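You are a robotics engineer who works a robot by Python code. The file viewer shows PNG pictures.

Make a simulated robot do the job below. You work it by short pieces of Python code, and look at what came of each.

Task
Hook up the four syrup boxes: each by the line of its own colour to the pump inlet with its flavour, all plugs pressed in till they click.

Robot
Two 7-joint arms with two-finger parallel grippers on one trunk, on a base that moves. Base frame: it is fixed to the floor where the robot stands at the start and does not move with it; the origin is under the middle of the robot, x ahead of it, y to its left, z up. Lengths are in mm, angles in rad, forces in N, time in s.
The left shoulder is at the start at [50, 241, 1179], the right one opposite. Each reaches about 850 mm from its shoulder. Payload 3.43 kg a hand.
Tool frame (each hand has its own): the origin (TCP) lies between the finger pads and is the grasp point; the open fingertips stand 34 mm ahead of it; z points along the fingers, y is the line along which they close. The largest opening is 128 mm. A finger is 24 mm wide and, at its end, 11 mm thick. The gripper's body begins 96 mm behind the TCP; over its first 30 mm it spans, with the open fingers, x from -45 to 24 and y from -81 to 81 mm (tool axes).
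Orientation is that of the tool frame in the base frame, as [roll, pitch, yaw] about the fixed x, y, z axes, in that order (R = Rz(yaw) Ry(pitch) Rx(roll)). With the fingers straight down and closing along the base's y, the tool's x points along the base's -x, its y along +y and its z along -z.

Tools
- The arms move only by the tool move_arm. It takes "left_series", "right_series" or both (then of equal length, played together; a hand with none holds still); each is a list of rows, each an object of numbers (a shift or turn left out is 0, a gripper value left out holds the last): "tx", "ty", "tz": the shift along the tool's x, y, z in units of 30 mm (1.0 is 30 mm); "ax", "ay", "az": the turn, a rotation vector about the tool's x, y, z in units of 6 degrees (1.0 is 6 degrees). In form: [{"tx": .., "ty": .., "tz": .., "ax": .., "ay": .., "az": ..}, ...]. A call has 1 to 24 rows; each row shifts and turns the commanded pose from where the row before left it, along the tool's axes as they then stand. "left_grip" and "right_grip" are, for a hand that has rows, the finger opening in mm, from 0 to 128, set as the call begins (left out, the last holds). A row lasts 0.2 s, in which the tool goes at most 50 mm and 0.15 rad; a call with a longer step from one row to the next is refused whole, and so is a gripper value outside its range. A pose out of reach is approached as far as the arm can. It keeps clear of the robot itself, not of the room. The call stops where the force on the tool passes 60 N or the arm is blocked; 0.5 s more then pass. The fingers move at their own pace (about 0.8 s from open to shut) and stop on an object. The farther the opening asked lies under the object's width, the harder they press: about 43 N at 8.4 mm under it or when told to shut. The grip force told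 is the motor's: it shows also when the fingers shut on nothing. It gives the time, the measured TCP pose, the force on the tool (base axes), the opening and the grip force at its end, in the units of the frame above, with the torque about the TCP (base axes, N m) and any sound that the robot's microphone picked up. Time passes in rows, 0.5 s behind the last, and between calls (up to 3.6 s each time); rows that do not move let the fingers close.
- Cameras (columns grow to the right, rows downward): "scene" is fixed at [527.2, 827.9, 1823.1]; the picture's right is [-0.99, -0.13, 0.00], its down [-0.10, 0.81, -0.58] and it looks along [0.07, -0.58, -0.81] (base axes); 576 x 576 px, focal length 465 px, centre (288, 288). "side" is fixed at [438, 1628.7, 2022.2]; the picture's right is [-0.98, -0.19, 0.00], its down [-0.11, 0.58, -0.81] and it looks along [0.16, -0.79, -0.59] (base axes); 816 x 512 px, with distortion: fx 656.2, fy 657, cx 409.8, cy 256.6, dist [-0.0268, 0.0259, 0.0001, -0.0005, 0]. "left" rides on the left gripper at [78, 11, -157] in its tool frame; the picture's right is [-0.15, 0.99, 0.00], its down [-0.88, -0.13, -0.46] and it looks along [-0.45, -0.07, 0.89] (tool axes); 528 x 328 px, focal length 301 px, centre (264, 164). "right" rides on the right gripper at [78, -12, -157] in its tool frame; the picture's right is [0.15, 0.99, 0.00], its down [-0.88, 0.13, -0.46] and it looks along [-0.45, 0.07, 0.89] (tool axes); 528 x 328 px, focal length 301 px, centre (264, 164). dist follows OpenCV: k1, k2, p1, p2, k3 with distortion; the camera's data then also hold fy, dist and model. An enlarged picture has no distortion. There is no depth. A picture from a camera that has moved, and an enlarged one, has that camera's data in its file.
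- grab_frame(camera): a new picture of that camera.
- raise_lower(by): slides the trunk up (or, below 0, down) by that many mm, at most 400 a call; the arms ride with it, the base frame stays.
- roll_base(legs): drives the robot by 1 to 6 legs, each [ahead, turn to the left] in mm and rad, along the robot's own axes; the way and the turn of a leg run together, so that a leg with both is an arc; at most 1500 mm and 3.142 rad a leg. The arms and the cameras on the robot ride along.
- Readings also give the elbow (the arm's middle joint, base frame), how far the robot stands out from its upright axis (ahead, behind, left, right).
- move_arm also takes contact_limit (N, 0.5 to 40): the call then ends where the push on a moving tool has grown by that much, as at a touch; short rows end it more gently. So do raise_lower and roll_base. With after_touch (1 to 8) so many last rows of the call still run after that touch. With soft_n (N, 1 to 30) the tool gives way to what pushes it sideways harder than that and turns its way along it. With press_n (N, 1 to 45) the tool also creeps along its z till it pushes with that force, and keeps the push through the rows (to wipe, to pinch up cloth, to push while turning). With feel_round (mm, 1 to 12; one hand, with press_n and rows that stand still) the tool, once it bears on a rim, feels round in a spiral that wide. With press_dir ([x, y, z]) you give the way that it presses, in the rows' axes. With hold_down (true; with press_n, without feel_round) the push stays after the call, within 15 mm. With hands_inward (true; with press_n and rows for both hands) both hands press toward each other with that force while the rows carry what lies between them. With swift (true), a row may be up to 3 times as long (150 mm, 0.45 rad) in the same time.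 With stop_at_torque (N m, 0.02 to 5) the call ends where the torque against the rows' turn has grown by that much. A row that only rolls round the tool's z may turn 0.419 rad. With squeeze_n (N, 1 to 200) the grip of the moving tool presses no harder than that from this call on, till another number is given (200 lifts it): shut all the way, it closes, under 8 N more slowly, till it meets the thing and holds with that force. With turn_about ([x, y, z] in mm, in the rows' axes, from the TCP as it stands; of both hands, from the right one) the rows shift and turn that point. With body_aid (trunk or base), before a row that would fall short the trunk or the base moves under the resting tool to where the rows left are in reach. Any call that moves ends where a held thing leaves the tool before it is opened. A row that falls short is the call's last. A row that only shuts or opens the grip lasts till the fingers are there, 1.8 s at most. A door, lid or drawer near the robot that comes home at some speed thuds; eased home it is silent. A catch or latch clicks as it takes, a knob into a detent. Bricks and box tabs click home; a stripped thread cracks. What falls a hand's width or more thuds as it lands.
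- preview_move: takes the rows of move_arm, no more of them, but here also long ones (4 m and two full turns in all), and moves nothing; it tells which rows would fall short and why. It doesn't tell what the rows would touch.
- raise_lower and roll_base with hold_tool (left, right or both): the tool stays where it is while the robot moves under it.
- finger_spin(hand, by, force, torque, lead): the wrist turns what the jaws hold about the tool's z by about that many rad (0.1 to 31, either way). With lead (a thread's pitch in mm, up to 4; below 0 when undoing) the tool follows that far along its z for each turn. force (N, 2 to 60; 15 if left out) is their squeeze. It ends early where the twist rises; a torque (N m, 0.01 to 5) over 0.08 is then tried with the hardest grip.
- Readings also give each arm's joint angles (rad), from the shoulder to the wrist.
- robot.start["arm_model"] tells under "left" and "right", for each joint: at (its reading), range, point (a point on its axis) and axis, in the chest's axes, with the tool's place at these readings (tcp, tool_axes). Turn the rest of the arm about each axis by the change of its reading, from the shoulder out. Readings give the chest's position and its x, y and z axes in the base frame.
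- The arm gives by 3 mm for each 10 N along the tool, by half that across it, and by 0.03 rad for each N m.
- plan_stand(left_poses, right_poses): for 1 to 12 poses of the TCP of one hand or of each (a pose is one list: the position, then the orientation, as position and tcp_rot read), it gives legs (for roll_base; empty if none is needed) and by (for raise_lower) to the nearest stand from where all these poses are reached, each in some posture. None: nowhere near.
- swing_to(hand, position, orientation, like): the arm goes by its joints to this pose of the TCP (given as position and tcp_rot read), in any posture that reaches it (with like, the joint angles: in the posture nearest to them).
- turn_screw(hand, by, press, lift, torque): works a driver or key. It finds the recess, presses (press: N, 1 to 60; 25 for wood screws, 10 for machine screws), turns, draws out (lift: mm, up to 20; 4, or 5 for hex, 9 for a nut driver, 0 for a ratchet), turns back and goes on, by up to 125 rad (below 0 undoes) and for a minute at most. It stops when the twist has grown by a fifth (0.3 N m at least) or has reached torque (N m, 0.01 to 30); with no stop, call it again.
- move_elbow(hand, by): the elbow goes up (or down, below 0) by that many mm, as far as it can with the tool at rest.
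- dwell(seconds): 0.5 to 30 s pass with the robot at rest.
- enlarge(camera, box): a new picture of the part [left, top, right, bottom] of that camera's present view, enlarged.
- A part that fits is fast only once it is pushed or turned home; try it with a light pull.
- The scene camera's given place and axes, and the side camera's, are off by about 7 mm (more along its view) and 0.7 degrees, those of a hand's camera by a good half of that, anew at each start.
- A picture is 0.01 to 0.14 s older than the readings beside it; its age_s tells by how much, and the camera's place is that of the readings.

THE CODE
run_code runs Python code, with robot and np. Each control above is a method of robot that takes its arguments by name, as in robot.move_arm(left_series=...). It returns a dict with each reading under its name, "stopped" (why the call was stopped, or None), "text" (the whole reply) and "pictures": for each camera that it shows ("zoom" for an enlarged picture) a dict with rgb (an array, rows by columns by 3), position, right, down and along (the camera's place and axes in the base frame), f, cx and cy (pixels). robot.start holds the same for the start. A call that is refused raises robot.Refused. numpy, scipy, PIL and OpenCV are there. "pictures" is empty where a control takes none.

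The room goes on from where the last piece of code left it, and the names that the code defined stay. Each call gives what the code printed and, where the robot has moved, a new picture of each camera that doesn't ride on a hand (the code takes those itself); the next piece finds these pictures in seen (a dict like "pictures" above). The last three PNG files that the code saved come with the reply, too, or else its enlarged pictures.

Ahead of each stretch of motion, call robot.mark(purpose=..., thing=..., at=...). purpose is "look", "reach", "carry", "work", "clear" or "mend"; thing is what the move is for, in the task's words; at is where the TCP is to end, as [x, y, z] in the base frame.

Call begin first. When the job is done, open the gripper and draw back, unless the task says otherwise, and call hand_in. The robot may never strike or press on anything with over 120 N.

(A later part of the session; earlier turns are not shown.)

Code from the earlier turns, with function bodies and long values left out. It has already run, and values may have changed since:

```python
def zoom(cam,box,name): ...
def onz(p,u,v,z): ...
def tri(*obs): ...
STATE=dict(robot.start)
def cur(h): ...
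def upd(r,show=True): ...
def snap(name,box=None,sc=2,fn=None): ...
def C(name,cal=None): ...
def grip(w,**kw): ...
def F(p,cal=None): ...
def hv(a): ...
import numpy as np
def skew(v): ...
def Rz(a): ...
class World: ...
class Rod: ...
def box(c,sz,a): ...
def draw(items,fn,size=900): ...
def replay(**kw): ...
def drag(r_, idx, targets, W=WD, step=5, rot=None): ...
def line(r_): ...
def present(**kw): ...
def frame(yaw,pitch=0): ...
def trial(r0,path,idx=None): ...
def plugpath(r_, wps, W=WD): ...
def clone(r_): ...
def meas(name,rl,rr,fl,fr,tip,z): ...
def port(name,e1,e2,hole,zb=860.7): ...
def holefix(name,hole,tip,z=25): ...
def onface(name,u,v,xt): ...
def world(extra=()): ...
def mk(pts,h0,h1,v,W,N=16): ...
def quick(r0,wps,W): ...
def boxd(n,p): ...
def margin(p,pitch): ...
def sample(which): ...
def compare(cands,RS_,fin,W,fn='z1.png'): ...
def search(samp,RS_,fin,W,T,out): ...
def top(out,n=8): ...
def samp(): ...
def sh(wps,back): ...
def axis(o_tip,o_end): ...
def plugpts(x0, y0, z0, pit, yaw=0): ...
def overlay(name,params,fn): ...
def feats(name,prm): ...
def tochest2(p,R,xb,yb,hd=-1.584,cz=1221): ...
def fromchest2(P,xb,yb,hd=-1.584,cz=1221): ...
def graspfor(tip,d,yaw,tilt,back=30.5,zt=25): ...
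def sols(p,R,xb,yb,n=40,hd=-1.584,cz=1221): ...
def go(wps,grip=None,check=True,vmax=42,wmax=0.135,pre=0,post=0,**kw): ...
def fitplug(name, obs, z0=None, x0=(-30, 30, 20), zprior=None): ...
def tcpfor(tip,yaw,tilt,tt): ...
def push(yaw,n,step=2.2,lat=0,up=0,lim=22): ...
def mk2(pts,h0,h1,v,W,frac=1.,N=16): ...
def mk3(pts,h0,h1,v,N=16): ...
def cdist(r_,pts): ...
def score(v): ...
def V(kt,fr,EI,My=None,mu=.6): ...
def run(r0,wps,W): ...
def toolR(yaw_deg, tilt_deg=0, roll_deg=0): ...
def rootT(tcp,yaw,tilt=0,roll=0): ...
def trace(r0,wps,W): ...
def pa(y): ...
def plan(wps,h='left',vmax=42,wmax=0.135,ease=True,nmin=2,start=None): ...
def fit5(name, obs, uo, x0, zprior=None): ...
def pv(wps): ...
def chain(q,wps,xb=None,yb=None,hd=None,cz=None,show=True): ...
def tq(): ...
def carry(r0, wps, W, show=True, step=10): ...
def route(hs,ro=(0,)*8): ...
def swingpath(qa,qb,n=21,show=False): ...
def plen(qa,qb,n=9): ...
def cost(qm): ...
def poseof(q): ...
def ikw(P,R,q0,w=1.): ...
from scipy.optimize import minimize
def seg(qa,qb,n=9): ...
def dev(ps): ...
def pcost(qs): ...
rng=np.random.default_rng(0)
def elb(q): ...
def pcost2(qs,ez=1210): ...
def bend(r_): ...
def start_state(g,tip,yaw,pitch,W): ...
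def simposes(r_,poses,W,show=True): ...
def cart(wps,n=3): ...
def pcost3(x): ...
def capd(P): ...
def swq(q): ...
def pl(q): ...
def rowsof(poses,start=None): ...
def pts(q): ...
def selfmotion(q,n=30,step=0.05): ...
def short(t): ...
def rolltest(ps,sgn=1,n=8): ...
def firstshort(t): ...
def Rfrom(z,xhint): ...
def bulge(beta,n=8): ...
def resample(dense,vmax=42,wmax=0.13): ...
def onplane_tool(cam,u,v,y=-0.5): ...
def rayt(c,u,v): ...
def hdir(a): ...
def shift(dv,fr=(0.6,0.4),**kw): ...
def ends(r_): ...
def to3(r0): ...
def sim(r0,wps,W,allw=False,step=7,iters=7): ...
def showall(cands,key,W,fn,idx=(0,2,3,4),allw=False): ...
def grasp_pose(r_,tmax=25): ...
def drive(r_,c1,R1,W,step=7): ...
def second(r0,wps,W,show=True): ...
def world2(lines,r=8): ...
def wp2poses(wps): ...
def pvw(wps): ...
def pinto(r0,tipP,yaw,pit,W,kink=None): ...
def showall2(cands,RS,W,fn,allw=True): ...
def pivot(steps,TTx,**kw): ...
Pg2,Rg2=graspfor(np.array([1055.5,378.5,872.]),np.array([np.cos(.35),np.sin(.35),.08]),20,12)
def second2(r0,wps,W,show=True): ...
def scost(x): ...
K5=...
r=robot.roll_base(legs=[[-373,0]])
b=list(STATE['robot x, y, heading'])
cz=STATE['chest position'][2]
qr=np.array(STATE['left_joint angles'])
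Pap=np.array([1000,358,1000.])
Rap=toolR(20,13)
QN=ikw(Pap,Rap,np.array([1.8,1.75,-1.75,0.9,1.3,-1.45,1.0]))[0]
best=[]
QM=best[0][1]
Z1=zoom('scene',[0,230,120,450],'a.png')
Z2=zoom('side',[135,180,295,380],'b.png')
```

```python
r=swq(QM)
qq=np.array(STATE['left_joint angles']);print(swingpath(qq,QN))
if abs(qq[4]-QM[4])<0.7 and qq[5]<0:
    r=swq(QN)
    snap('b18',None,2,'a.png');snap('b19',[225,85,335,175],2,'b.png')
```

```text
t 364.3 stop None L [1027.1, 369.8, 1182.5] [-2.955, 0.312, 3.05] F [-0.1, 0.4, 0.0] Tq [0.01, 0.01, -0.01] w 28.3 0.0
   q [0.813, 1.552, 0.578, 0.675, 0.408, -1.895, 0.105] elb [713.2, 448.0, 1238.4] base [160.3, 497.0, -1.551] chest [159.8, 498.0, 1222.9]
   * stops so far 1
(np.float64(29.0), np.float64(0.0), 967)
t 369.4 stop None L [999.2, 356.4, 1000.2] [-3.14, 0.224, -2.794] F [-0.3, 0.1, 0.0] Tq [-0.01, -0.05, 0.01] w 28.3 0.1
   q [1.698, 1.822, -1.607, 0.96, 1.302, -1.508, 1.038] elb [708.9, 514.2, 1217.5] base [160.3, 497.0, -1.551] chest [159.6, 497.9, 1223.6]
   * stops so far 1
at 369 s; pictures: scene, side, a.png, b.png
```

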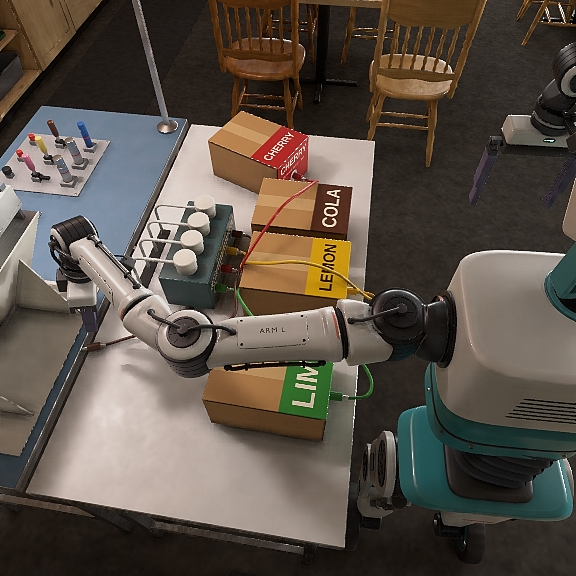

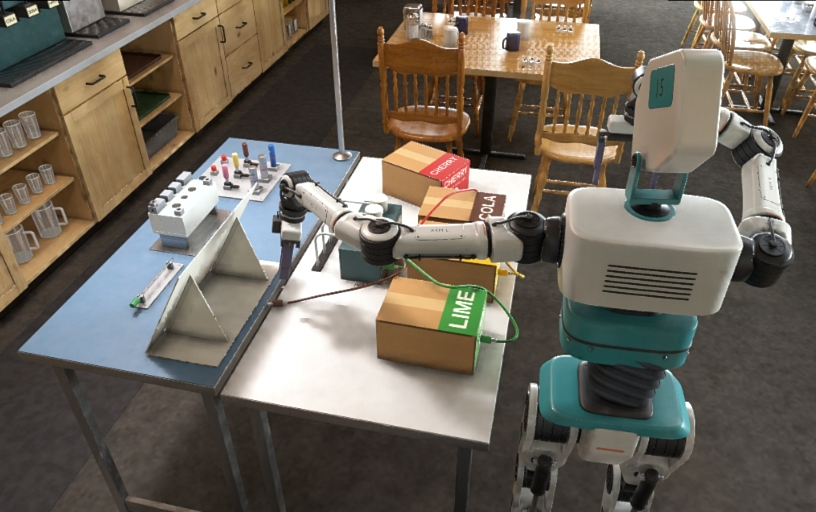

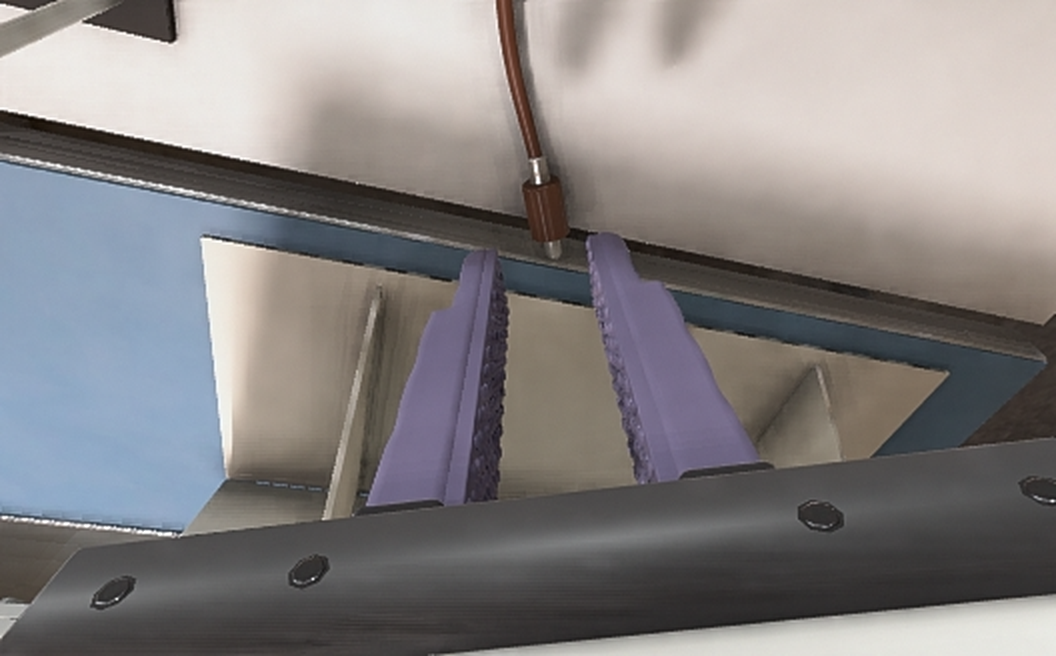

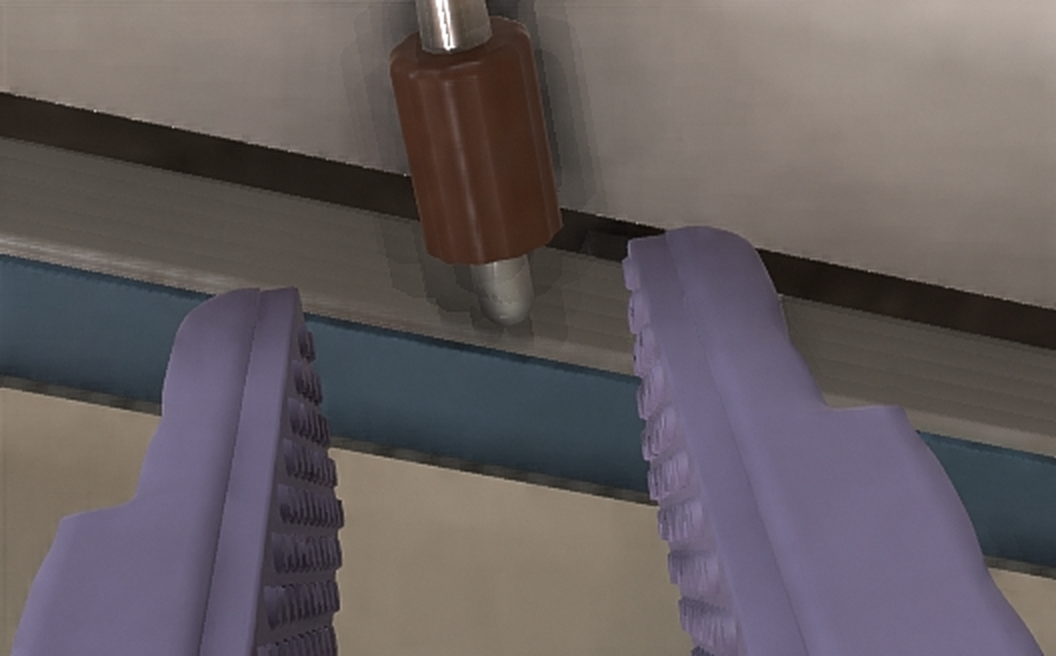

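```python
b=list(STATE['robot x, y, heading']);cz=STATE['chest position'][2]
snap('b20',[240,70,320,135],2,'a.png')
Z3=zoom('side',[258,288,298,316],'b.png');Z4=zoom('scene',[72,330,112,370],'c.png')
```

```text
at 369 s; pictures: a.png, b.png, c.png
```

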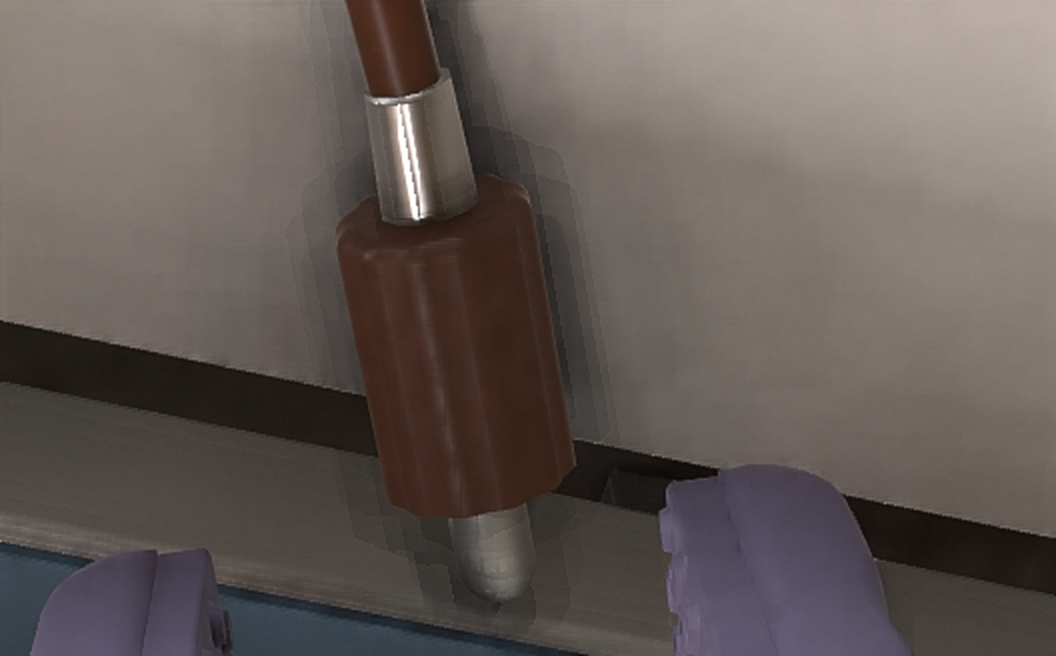

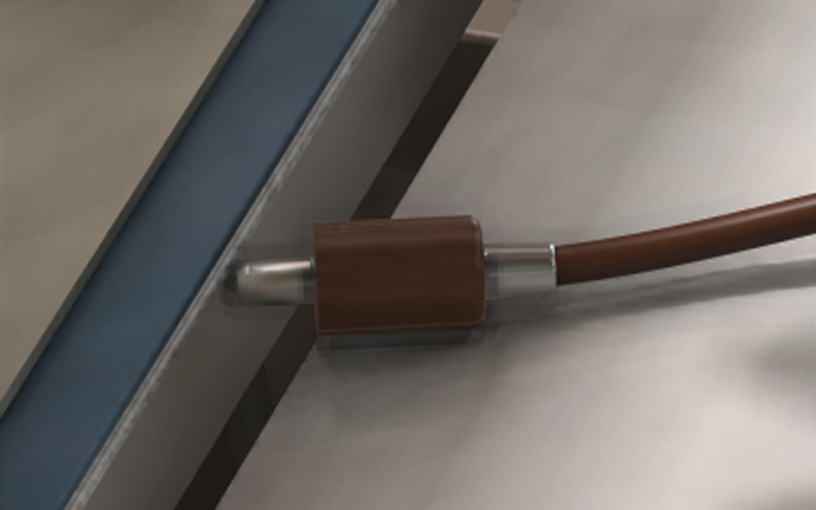

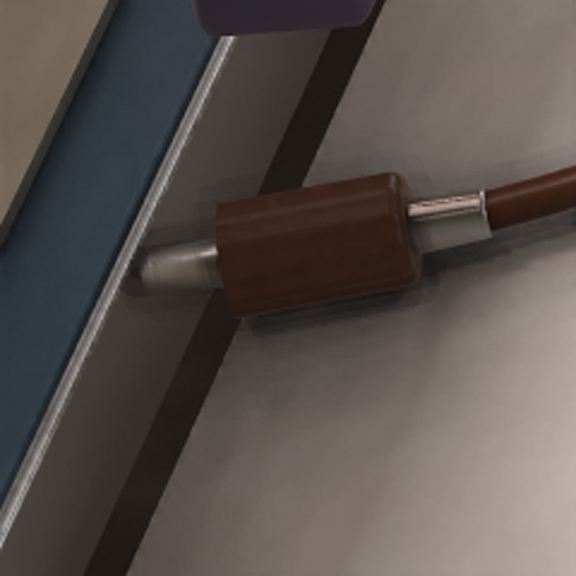

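```python
c=C('b20')
Tt=tri((F(Z3),238,284),(F(Z4),142,270),(c,497,585));Te=tri((F(Z3),555,265),(F(Z4),487,214),(c,406,82));print(Tt,Te)
for z in (868,870,872): print(z,onz(c,497,585,z),onz(c,406,82,z))
print('white edge',onz(c,0,320,860.5),onz(c,1056,537,860.5))
print('blue top edge',onz(c,0,540,877),onz(c,550,650,877))
dd=Tt[0]-Te[0];print(np.linalg.norm(dd),np.degrees(np.arctan2(dd[1],dd[0])),np.degrees(np.arcsin(dd[2]/np.linalg.norm(dd))))
```

```text
(array([1056.08,  380.39,  870.61]), [0.7, 0.9, 1.1]) (array([1007.31,  360.67,  865.37]), [0.1, 0.8, 0.9])
868 [1058.96  381.35  868.  ] [1007.17  360.42  868.  ]
870 [1057.72  380.92  870.  ] [1006.32  360.14  870.  ]
872 [1056.48  380.48  872.  ] [1005.48  359.86  872.  ]
white edge [1042.3   327.09  860.5 ] [1046.87  440.05  860.5 ]
blue top edge [1057.24  329.99  877.  ] [1060.03  386.54  877.  ]
52.863780762979154 22.02200168266843 5.69899635088542
at 369 s; pictures: none, as the robot has not moved
```

```python
tip2=np.array([1056.5,380.5,871.8]);d2=np.array([np.cos(np.radians(22))*.997,np.sin(np.radians(22))*.997,.075])
Pg2,Rg2=graspfor(tip2,d2,22,12,zt=27.5);print(Pg2)
print([np.round(Pg2+Rg2@np.array(v),1) for v in [(12,0,34),(-12,-25,34)]])
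K5=[((1012,335,1030),15,18),((980,180,1200),-10,30),((820,-30,1280),-60,30),((600,-120,1250),-110,20),((440,-70,1150),-100,10),((420,-25,1060),-55,8),((422,-20,1000),-20,8),((425,-22,960),-2,8),((438,-22,931),-2.4,8)]
print(pvw([(Pg2,22,12)]+K5))
go([(Pg2-Rg2[:,2]*50,22,12),(Pg2-Rg2[:,2]*10,22,12)],vmax=32)
snap('b21',[215,95,335,215],2,'a.png')
```

```text
[1023.    366.97  896.41]
[array([1018.7,  365.2,  860.7]), array([1049.8,  350.8,  865.6])]
every row is in reach
t 371.0 stop None L [1022.7, 370.0, 904.6] [3.14, 0.213, -2.755] F [-0.1, 0.2, 0.6] Tq [0.03, -0.02, 0.0] w 28.3 0.1
   q [1.663, 1.67, -2.117, 0.656, 1.756, -1.162, 0.937] elb [713.6, 471.0, 1210.6] base [160.3, 497.0, -1.551] chest [159.7, 498.0, 1223.7]
   * left joints allow a turn about the tool's z of [3.84, -1.92]
   * stops so far 1
at 371 s; pictures: scene, side, a.png
```

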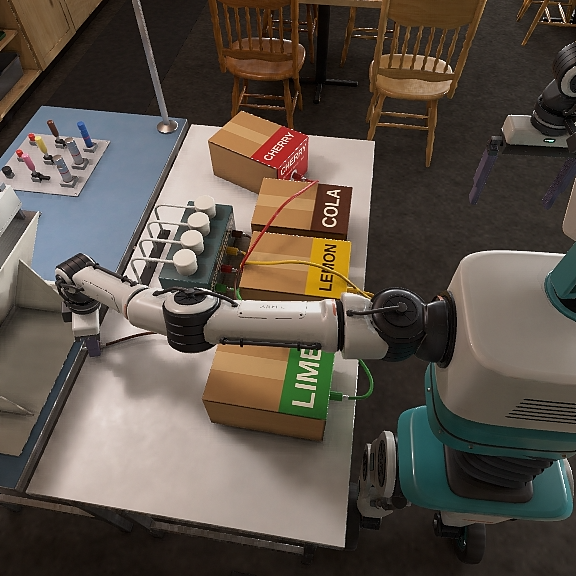

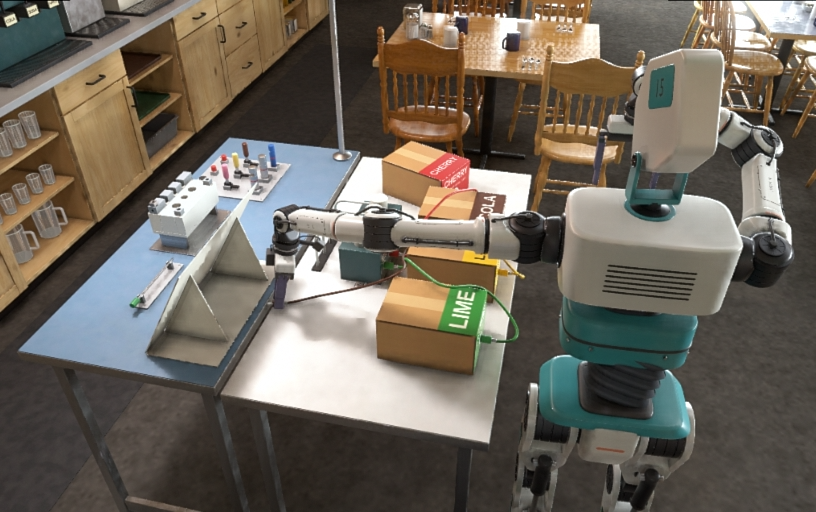

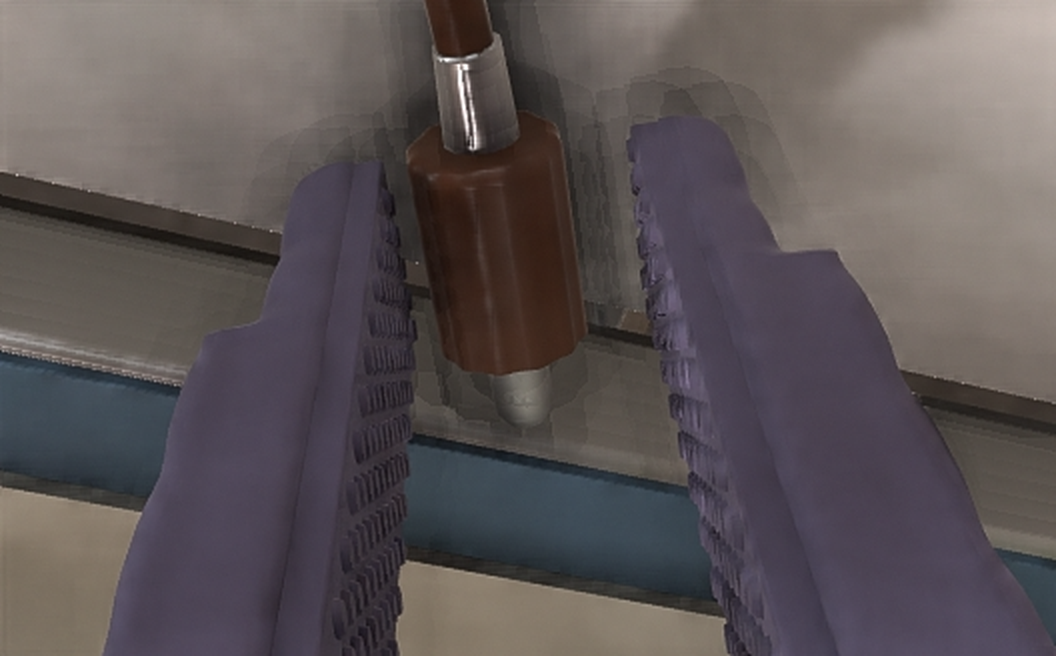

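```python
c=C('b21');Pc,Rc=cur('left')
tt=Rc.T@(onz(c,525,415,871.8)-Pc);te=Rc.T@(onz(c,466,45,867.8)-Pc);print(tt,te)
dx=tt[0]+30.0;dy=(tt[1]+te[1])/2+0.3
dz=(Pc[2]-897.8+Rc[2,0]*dx)/-Rc[2,2];print(dx,dy,dz)
rw=[dict(tx=float(dx*.6/30),ty=float(dy*.6/30),tz=float(dz*.5/30)),dict(tx=float(dx*.4/30),ty=float(dy*.4/30),tz=float(dz*.5/30))]
r=robot.move_arm(left_series=rw,contact_limit=5);upd(r)
if r['stopped'] is None:
    grip(0)
snap('b22',[215,115,335,205],2,'a.png')
```

```text
[-27.9   -2.68  39.59] [25.43 -2.9  32.15]
2.09669772687651 -2.4893820912807927 6.503758291206965
t 371.9 stop None L [1022.5, 366.2, 898.5] [3.138, 0.213, -2.753] F [-0.7, -0.1, 0.3] Tq [-0.04, 0.0, -0.04] w 28.3 0.1
   q [1.649, 1.648, -2.169, 0.639, 1.819, -1.134, 0.932] elb [711.6, 461.9, 1210.5] base [160.3, 497.0, -1.551] chest [159.6, 498.0, 1223.6]
   * left joints allow a turn about the tool's z of [3.84, -2.094]
   * stops so far 1
t 372.6 stop None L [1022.6, 366.1, 898.4] [3.138, 0.213, -2.753] F [0.3, 0.1, 0.2] Tq [0.02, -0.02, 0.01] w 17.6 42.5
   q [1.649, 1.648, -2.171, 0.639, 1.819, -1.133, 0.932] elb [711.6, 461.9, 1210.5] base [160.3, 497.0, -1.551] chest [159.6, 497.9, 1223.6]
   * left_mean force [0.22, -0.01, -0.08]
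   * right_mean force [-0.08, 0.17, 0.02]
   * left joints allow a turn about the tool's z of [3.84, -2.094]
   * stops so far 1
at 373 s; pictures: scene, side, a.png
```

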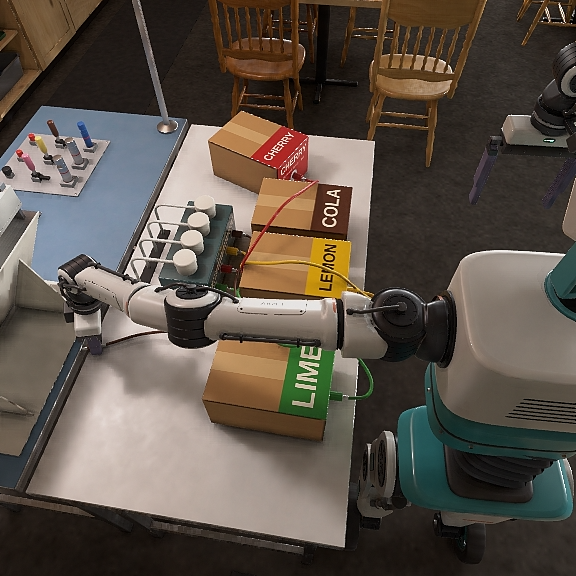

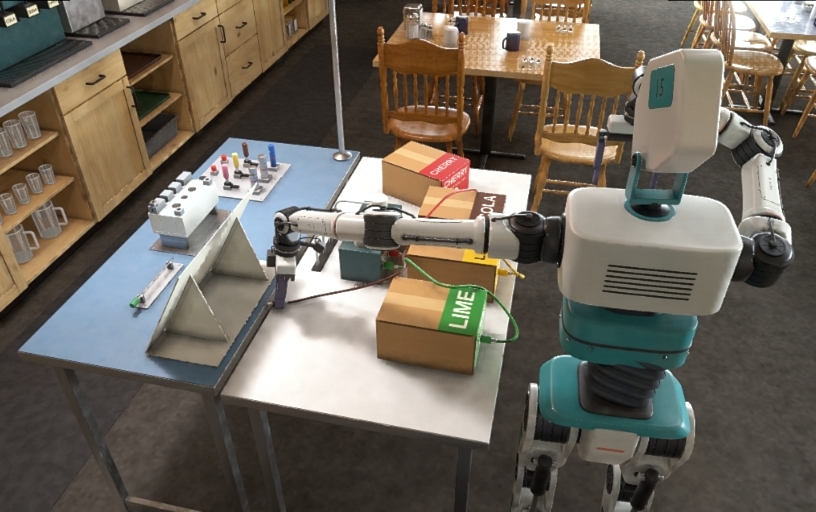

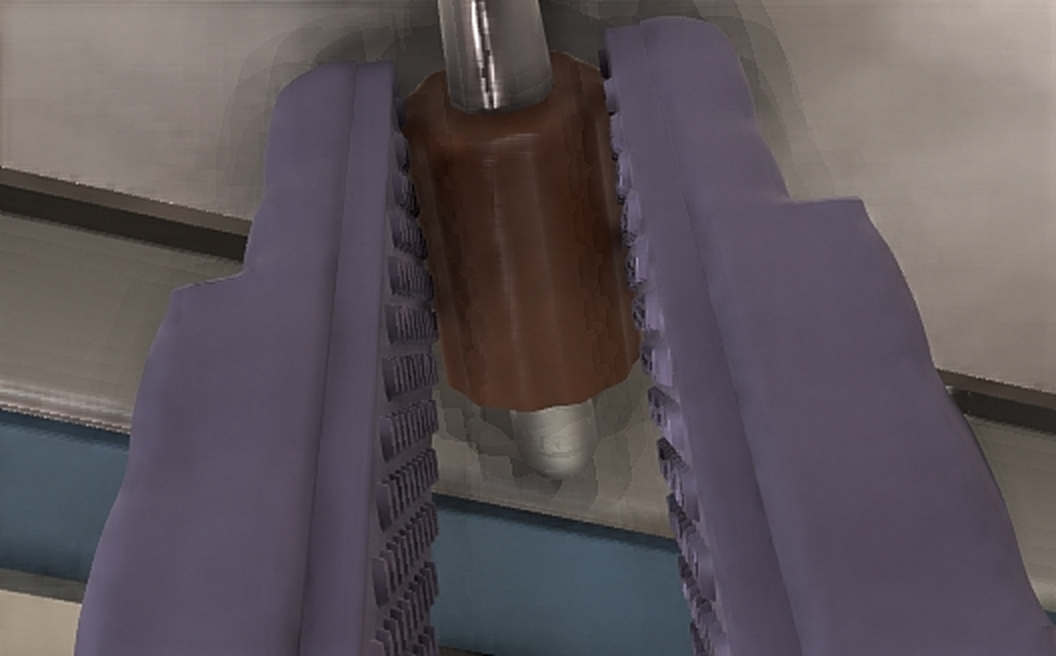

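```python
robot.mark(purpose='carry',thing='brown line plug to the COLA box port',at=[430,-22,932])
Pc,Rc=cur('left')
w1=[(Pc+[-8,-3,35],21,13)]+K5[:3]
print(pvw(w1+K5[3:]))
ps=resample(cart([(Pc,22.2,12.2)]+w1,100),38,0.12);print(len(ps))
r=robot.move_arm(left_series=rowsof(ps));upd(r)
snap('b23',None,2,'a.png')
```

```text
every row is in reach
18
t 376.8 stop None L [818.0, -31.2, 1281.2] [3.141, 0.529, 2.092] F [0.5, 0.6, -0.3] Tq [0.0, -0.01, -0.03] w 17.6 43.8
   q [1.99, 0.988, -1.161, 0.74, 1.038, -1.716, 0.115] elb [651.2, 290.0, 1302.3] base [160.3, 497.0, -1.551] chest [160.5, 498.3, 1222.8]
   * left joints allow a turn about the tool's z of [3.142, -2.967]
   * stops so far 1
at 377 s; pictures: scene, side, a.png
```

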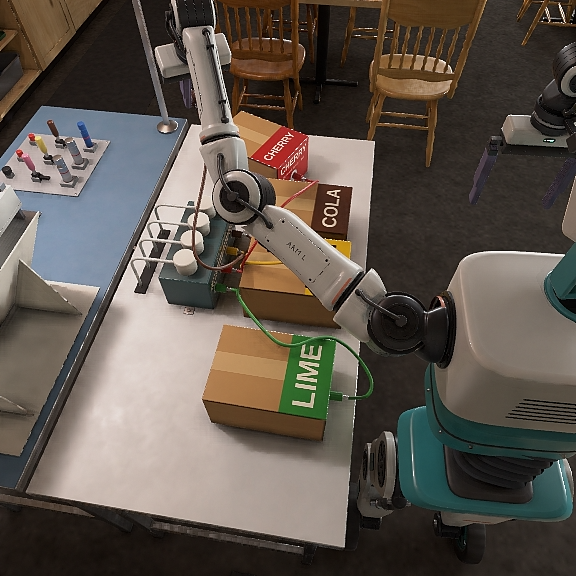

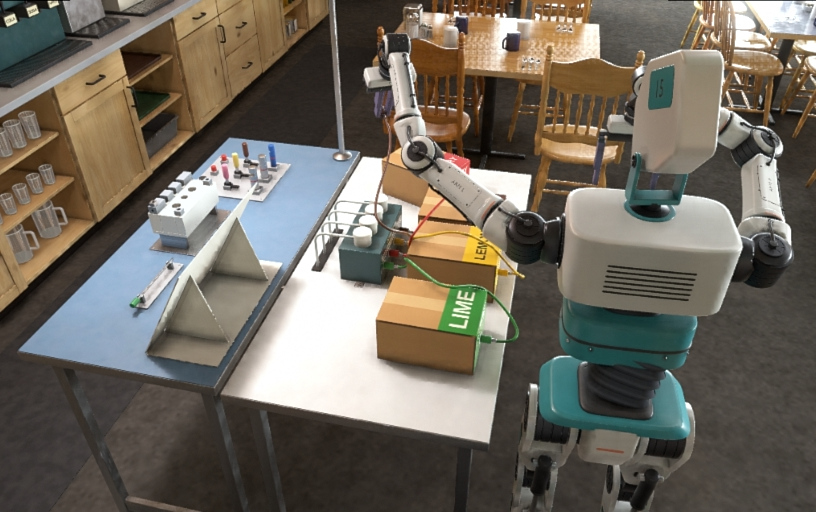

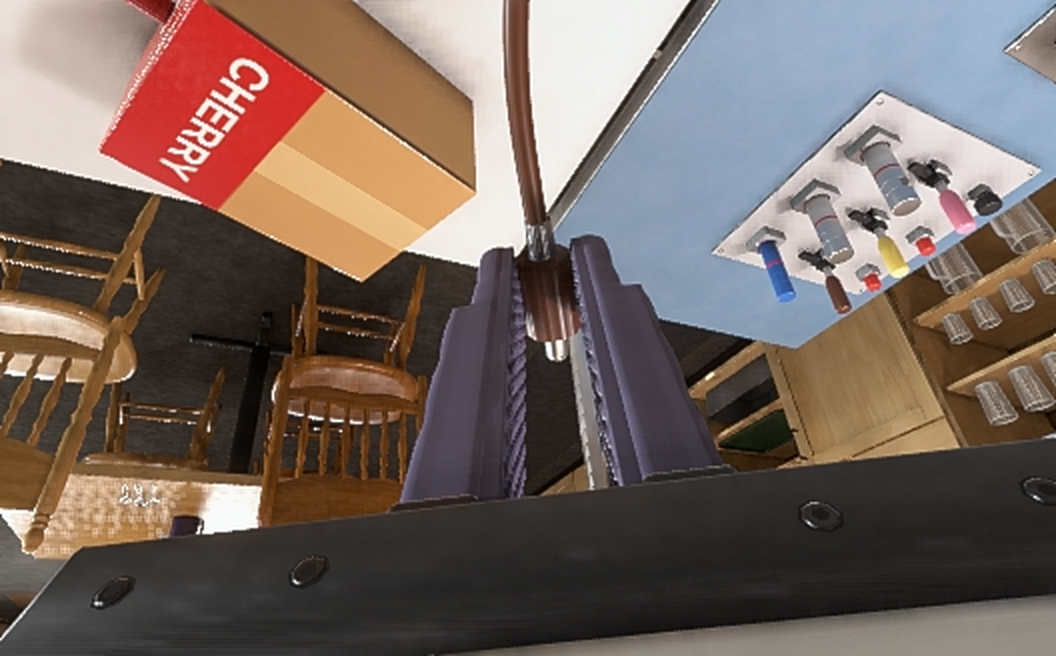

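```python
Z1=zoom('scene',[160,190,270,300],'a.png');Z2=zoom('side',[335,170,445,280],'b.png')
print(pvw(K5[3:]))
chain(np.array(STATE['left_joint angles']),K5[3:],xb=b[0],yb=b[1],hd=b[2],cz=cz)
```

```text
every row is in reach
   [ 600 -120 1250] (-110, 20) q [ 1.91  0.61 -1.13  0.54  1.31 -1.82 -0.43] m 0.19 err 0.0 elb [ 570.  209. 1320.] min z 1302
   [ 440  -70 1150] (-100, 10) q [ 1.63  0.66 -1.13  1.31  1.41 -1.89  0.41] m 0.12 err 0.0 elb [ 584.  201. 1247.] min z 1246
   [ 420  -25 1060] (-55, 8) q [ 1.44  0.71 -1.16  1.59  1.33 -1.87  1.39] m 0.12 err 0.0 elb [ 596.  210. 1200.] min z 1199
   [ 422  -20 1000] (-20, 8) q [ 1.33  0.68 -1.18  1.57  1.25 -1.86  1.99] m 0.13 err 0.0 elb [ 588.  209. 1170.] min z 1170
   [425 -22 960] (-2, 8) q [ 1.26  0.66 -1.19  1.5   1.2  -1.82  2.27] m 0.15 err 0.0 elb [ 582.  209. 1151.] min z 1151
   [438 -22 931] (-2.4, 8) q [ 1.21  0.68 -1.21  1.49  1.17 -1.76  2.23] m 0.19 err 0.0 elb [ 588.  217. 1141.] min z 1140
at 378 s; pictures: scene, side, a.png, b.png
```

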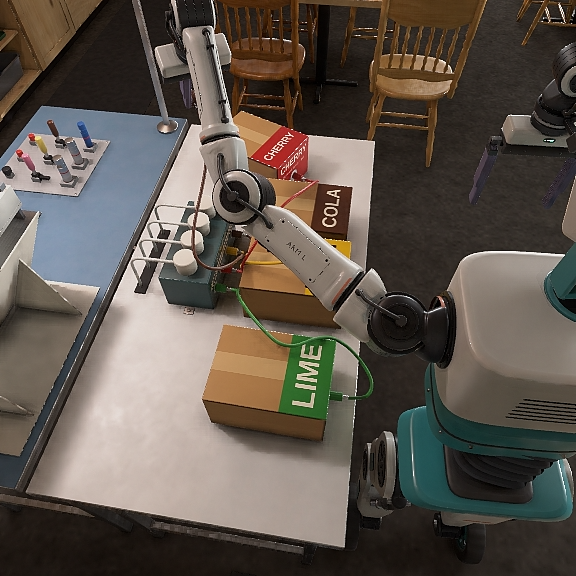

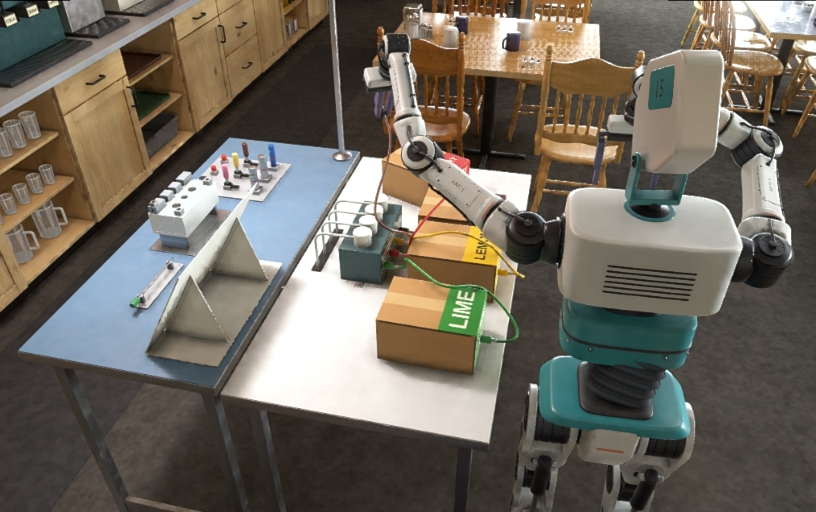

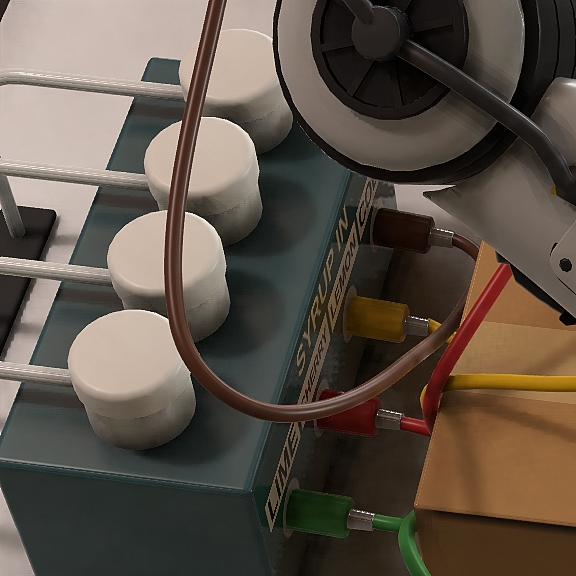

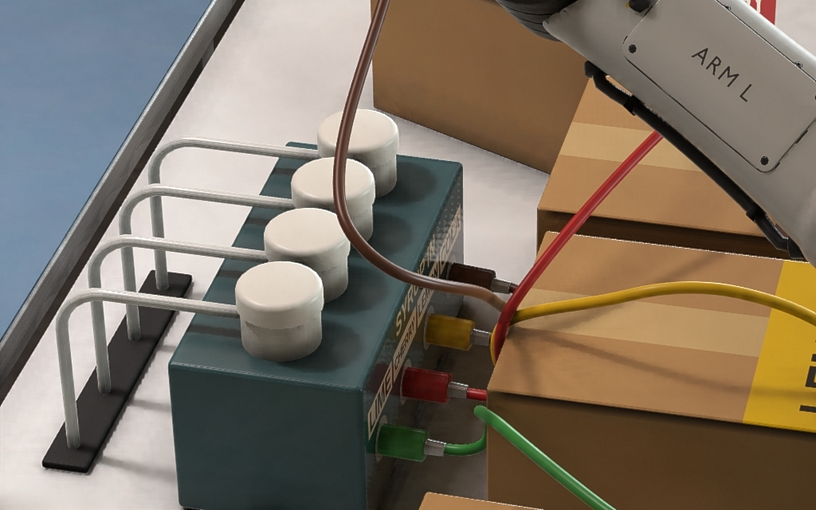

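```python
Pc,Rc=cur('left')
ps=resample(cart([(Pc,-60.1,30.3)]+K5[3:5],100),38,0.12);print(len(ps))
r=robot.move_arm(left_series=rowsof(ps));upd(r)
snap('b24',None,2,'a.png')
Z1=zoom('scene',[200,130,400,330],'b.png');Z2=zoom('side',[370,130,560,300],'c.png')
```

```text
13
t 380.7 stop None L [438.5, -68.9, 1153.5] [-3.141, 0.175, 1.394] F [0.4, 0.7, 0.0] Tq [-0.01, -0.01, -0.08] w 17.6 43.3
   q [1.677, 0.677, -1.201, 1.299, 1.459, -1.855, 0.408] elb [585.2, 205.7, 1256.5] base [160.3, 497.0, -1.551] chest [160.9, 498.4, 1223.6]
   * left joints allow a turn about the tool's z of [3.316, -2.618]
   * stops so far 1
at 382 s; pictures: scene, side, a.png, b.png, c.png
```

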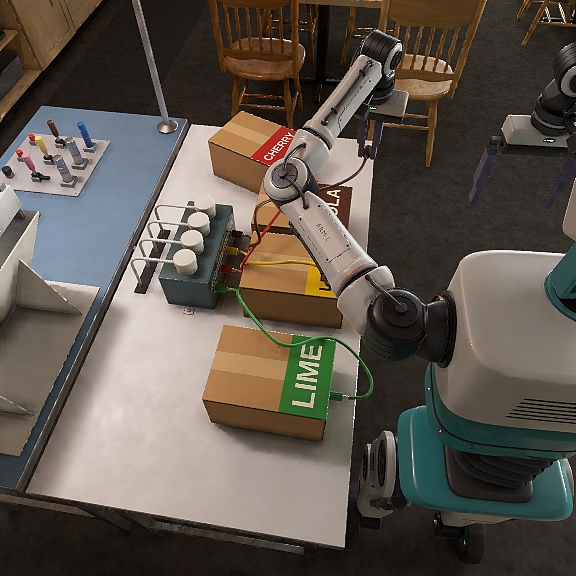

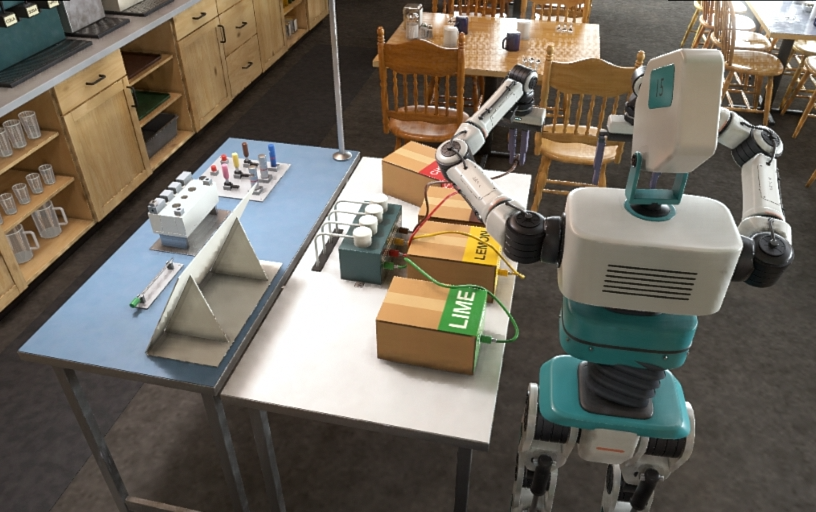

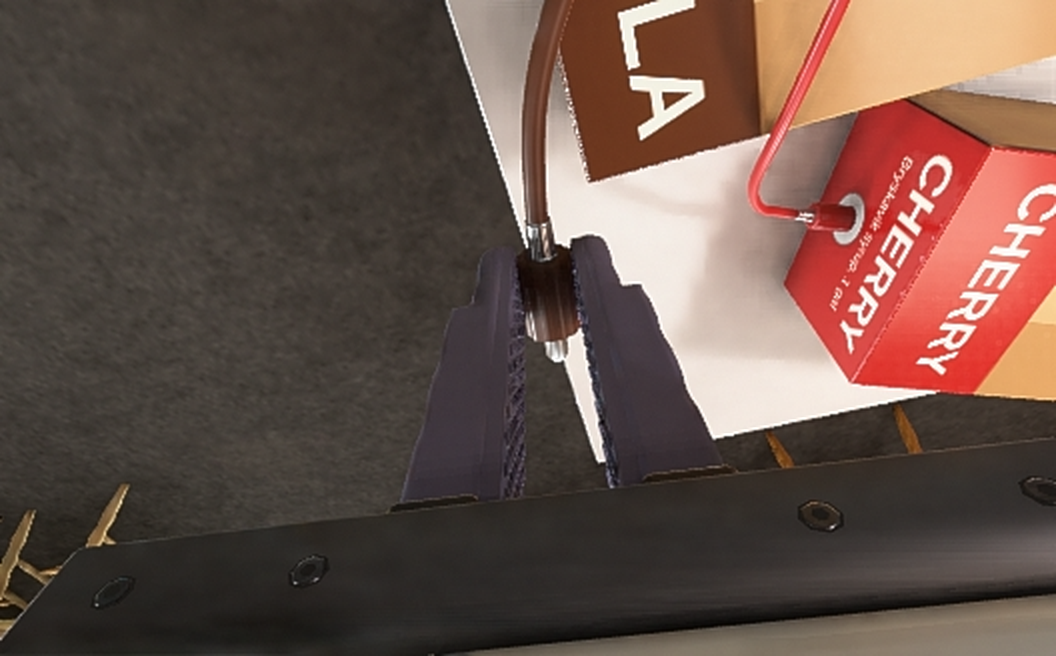

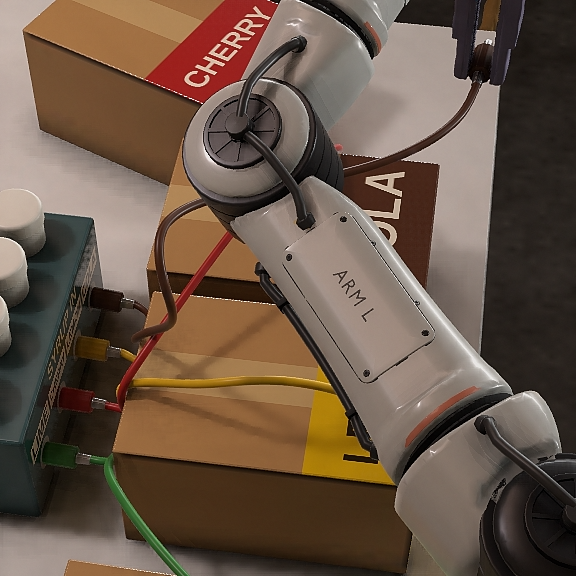

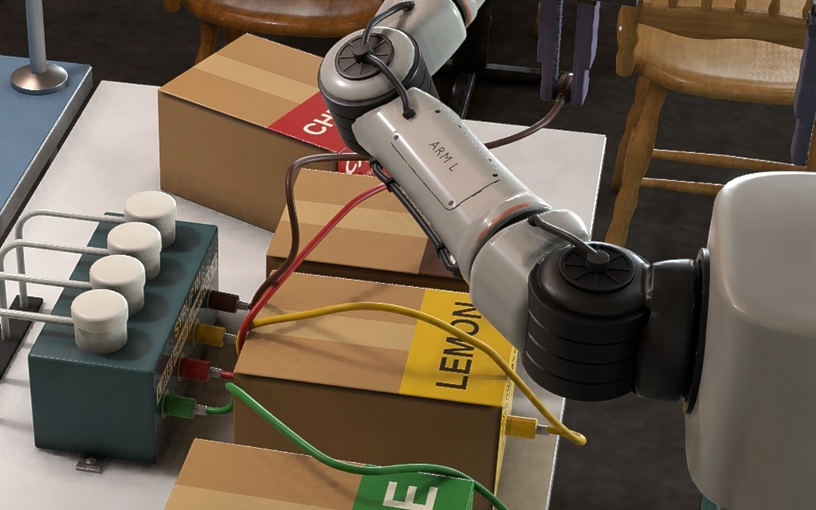

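```python
print(tri((F(Z1),165,218),(F(Z2),293,170)),tri((F(Z1),171,320),(F(Z2),295,245)))
qn=np.array(STATE['left_joint angles']);Pc,Rc=cur('left')
print(selfmotion(qn,8,0.1)[:9])
print(selfmotion(qn,8,0.1)[8:])
qh=ikw(Pc,Rc,qn+np.array([0.35,-0.1,-0.35,0,0.15,0.25,0]))[0];print(qh,elb(qh))
chain(qh,K5[5:],xb=b[0],yb=b[1],hd=b[2],cz=cz)
```

```text
(array([ 667.49,  140.59, 1138.26]), [0.2, 0.2]) (array([ 654.24,  206.95, 1103.33]), [0.2, 0.2])
[[  -0.8   504.89  164.78 1163.44    2.23]
 [  -0.7   519.25  168.77 1171.25    2.19]
 [  -0.6   532.69  173.12 1180.41    2.15]
 [  -0.5   545.05  177.79 1190.83    2.11]
 [  -0.4   556.23  182.74 1202.4     2.06]
 [  -0.3   566.1   187.91 1215.01    2.01]
 [  -0.2   574.57  193.26 1228.54    1.96]
 [  -0.1   581.55  198.73 1242.84    1.9 ]
 [   0.    586.98  204.27 1257.78    1.85]]
[[   0.    586.98  204.27 1257.78    1.85]
 [   0.1   590.79  209.81 1273.21    1.79]
 [   0.2   592.96  215.32 1288.96    1.74]
 [   0.3   593.45  220.72 1304.9     1.68]
 [   0.4   592.27  225.97 1320.84    1.62]
 [   0.5   589.43  231.01 1336.65    1.57]
 [   0.6   584.95  235.8  1352.15    1.52]
 [   0.7   578.89  240.28 1367.19    1.47]
 [   0.8   571.29  244.41 1381.63    1.42]]
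[ 1.91  0.71 -1.6   1.31  1.7  -1.67  0.41] [ 593.3   221.06 1306.2 ]
   [ 420  -25 1060] (-55, 8) q [ 1.82  0.75 -1.71  1.59  1.61 -1.58  1.42] m 0.35 err 0.0 elb [ 605.  223. 1280.] min z 1280
   [ 422  -20 1000] (-20, 8) q [ 1.73  0.71 -1.77  1.57  1.57 -1.54  2.04] m 0.43 err 0.0 elb [ 595.  211. 1259.] min z 1259
   [425 -22 960] (-2, 8) q [ 1.66  0.68 -1.8   1.5   1.55 -1.5   2.33] m 0.47 err 0.0 elb [ 587.  203. 1242.] min z 1241
   [438 -22 931] (-2.4, 8) q [ 1.61  0.7  -1.82  1.49  1.52 -1.44  2.31] m 0.51 err 0.0 elb [ 592.  206. 1229.] min z 1229
at 382 s; pictures: none, as the robot has not moved
```

```python
c=C('b24')
e1=onz(c,588,182,990);e2=onz(c,560,55,990);e3=onz(c,1056,55,990);print(e1,e2,e3,np.degrees(np.arctan2(*(e3-e1)[[1,0]])))
print(tri((F(Z1),440,164),(c,588,182)))
snap('b25',[215,115,335,205],2,'a.png')
Z3=zoom('side',[500,135,540,170],'b.png')
```

```text
[ 459.45 -105.74  990.  ] [463.16 -40.36 990.  ] [ 688.99 -116.46  990.  ] -2.675184014005169
(array([ 460.38, -104.87,  992.13]), [0.9, 0.9])
at 385 s; pictures: a.png, b.png
```

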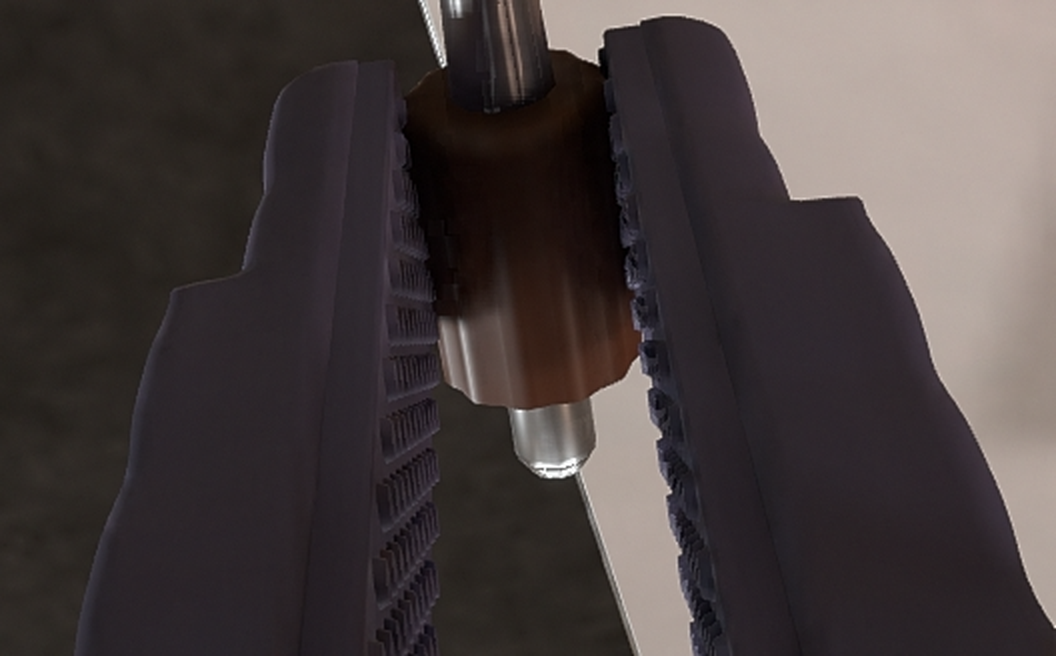

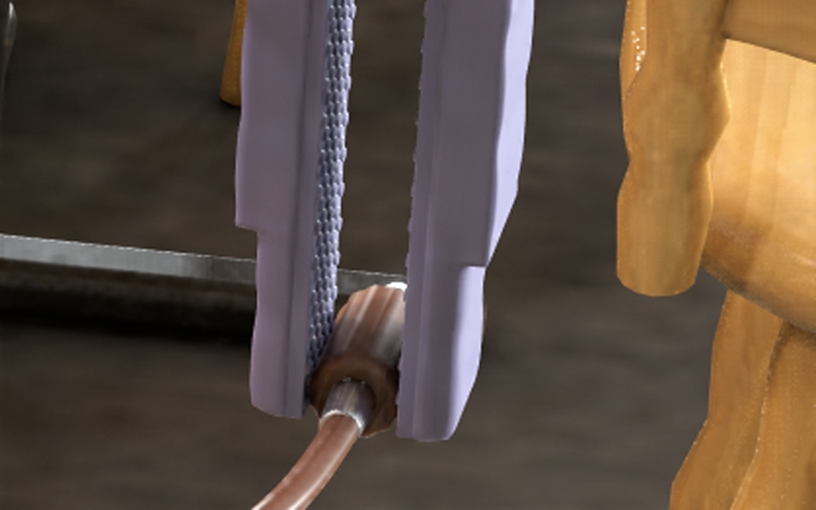

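```python
r=robot.move_elbow(hand='left',by=60);upd(r)
TTc=np.array([-30.5,-0.5,30.3])
Pt=tcpfor(np.array([451,-22,904.]),-2.6,7,TTc);print(Pt)
Pc,Rc=cur('left')
w=[((418,-32,1060),-55,8),((409,-22,995),-20,7),((411,-20,950),-5,7),(Pt,-2.6,7)]
print(pvw(w))
ps=resample(cart([(Pc,-100.1,10)]+w,100),30,0.115);print(len(ps))
r=robot.move_arm(left_series=rowsof(ps));upd(r)
snap('b26',[215,95,335,215],2,'a.png');snap('b27',None,2,'b.png')
Z1=zoom('scene',[230,130,430,330],'c.png')
```

```text
t 386.4 stop None L [438.4, -69.1, 1153.7] [-3.139, 0.175, 1.394] F [2.0, 1.3, -0.2] Tq [-0.02, -0.04, -0.06] w 17.6 43.2
   q [1.993, 0.702, -1.73, 1.295, 1.784, -1.607, 0.393] elb [591.4, 227.7, 1322.6] base [160.3, 497.0, -1.551] chest [160.3, 499.1, 1222.2]
   * stops so far 1
[417.09 -19.96 930.36]
every row is in reach
16
t 390.7 stop None L [419.8, -16.1, 928.4] [3.139, 0.119, 3.093] F [-0.3, -0.8, 0.3] Tq [0.01, 0.01, -0.1] w 17.6 43.1
   q [1.705, 0.66, -1.97, 1.51, 1.613, -1.346, 2.335] elb [582.3, 201.2, 1251.9] base [160.3, 497.0, -1.551] chest [160.4, 498.8, 1223.5]
   * left joints allow a turn about the tool's z of [5.236, -0.698]
   * stops so far 1
at 391 s; pictures: scene, side, a.png, b.png, c.png
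```

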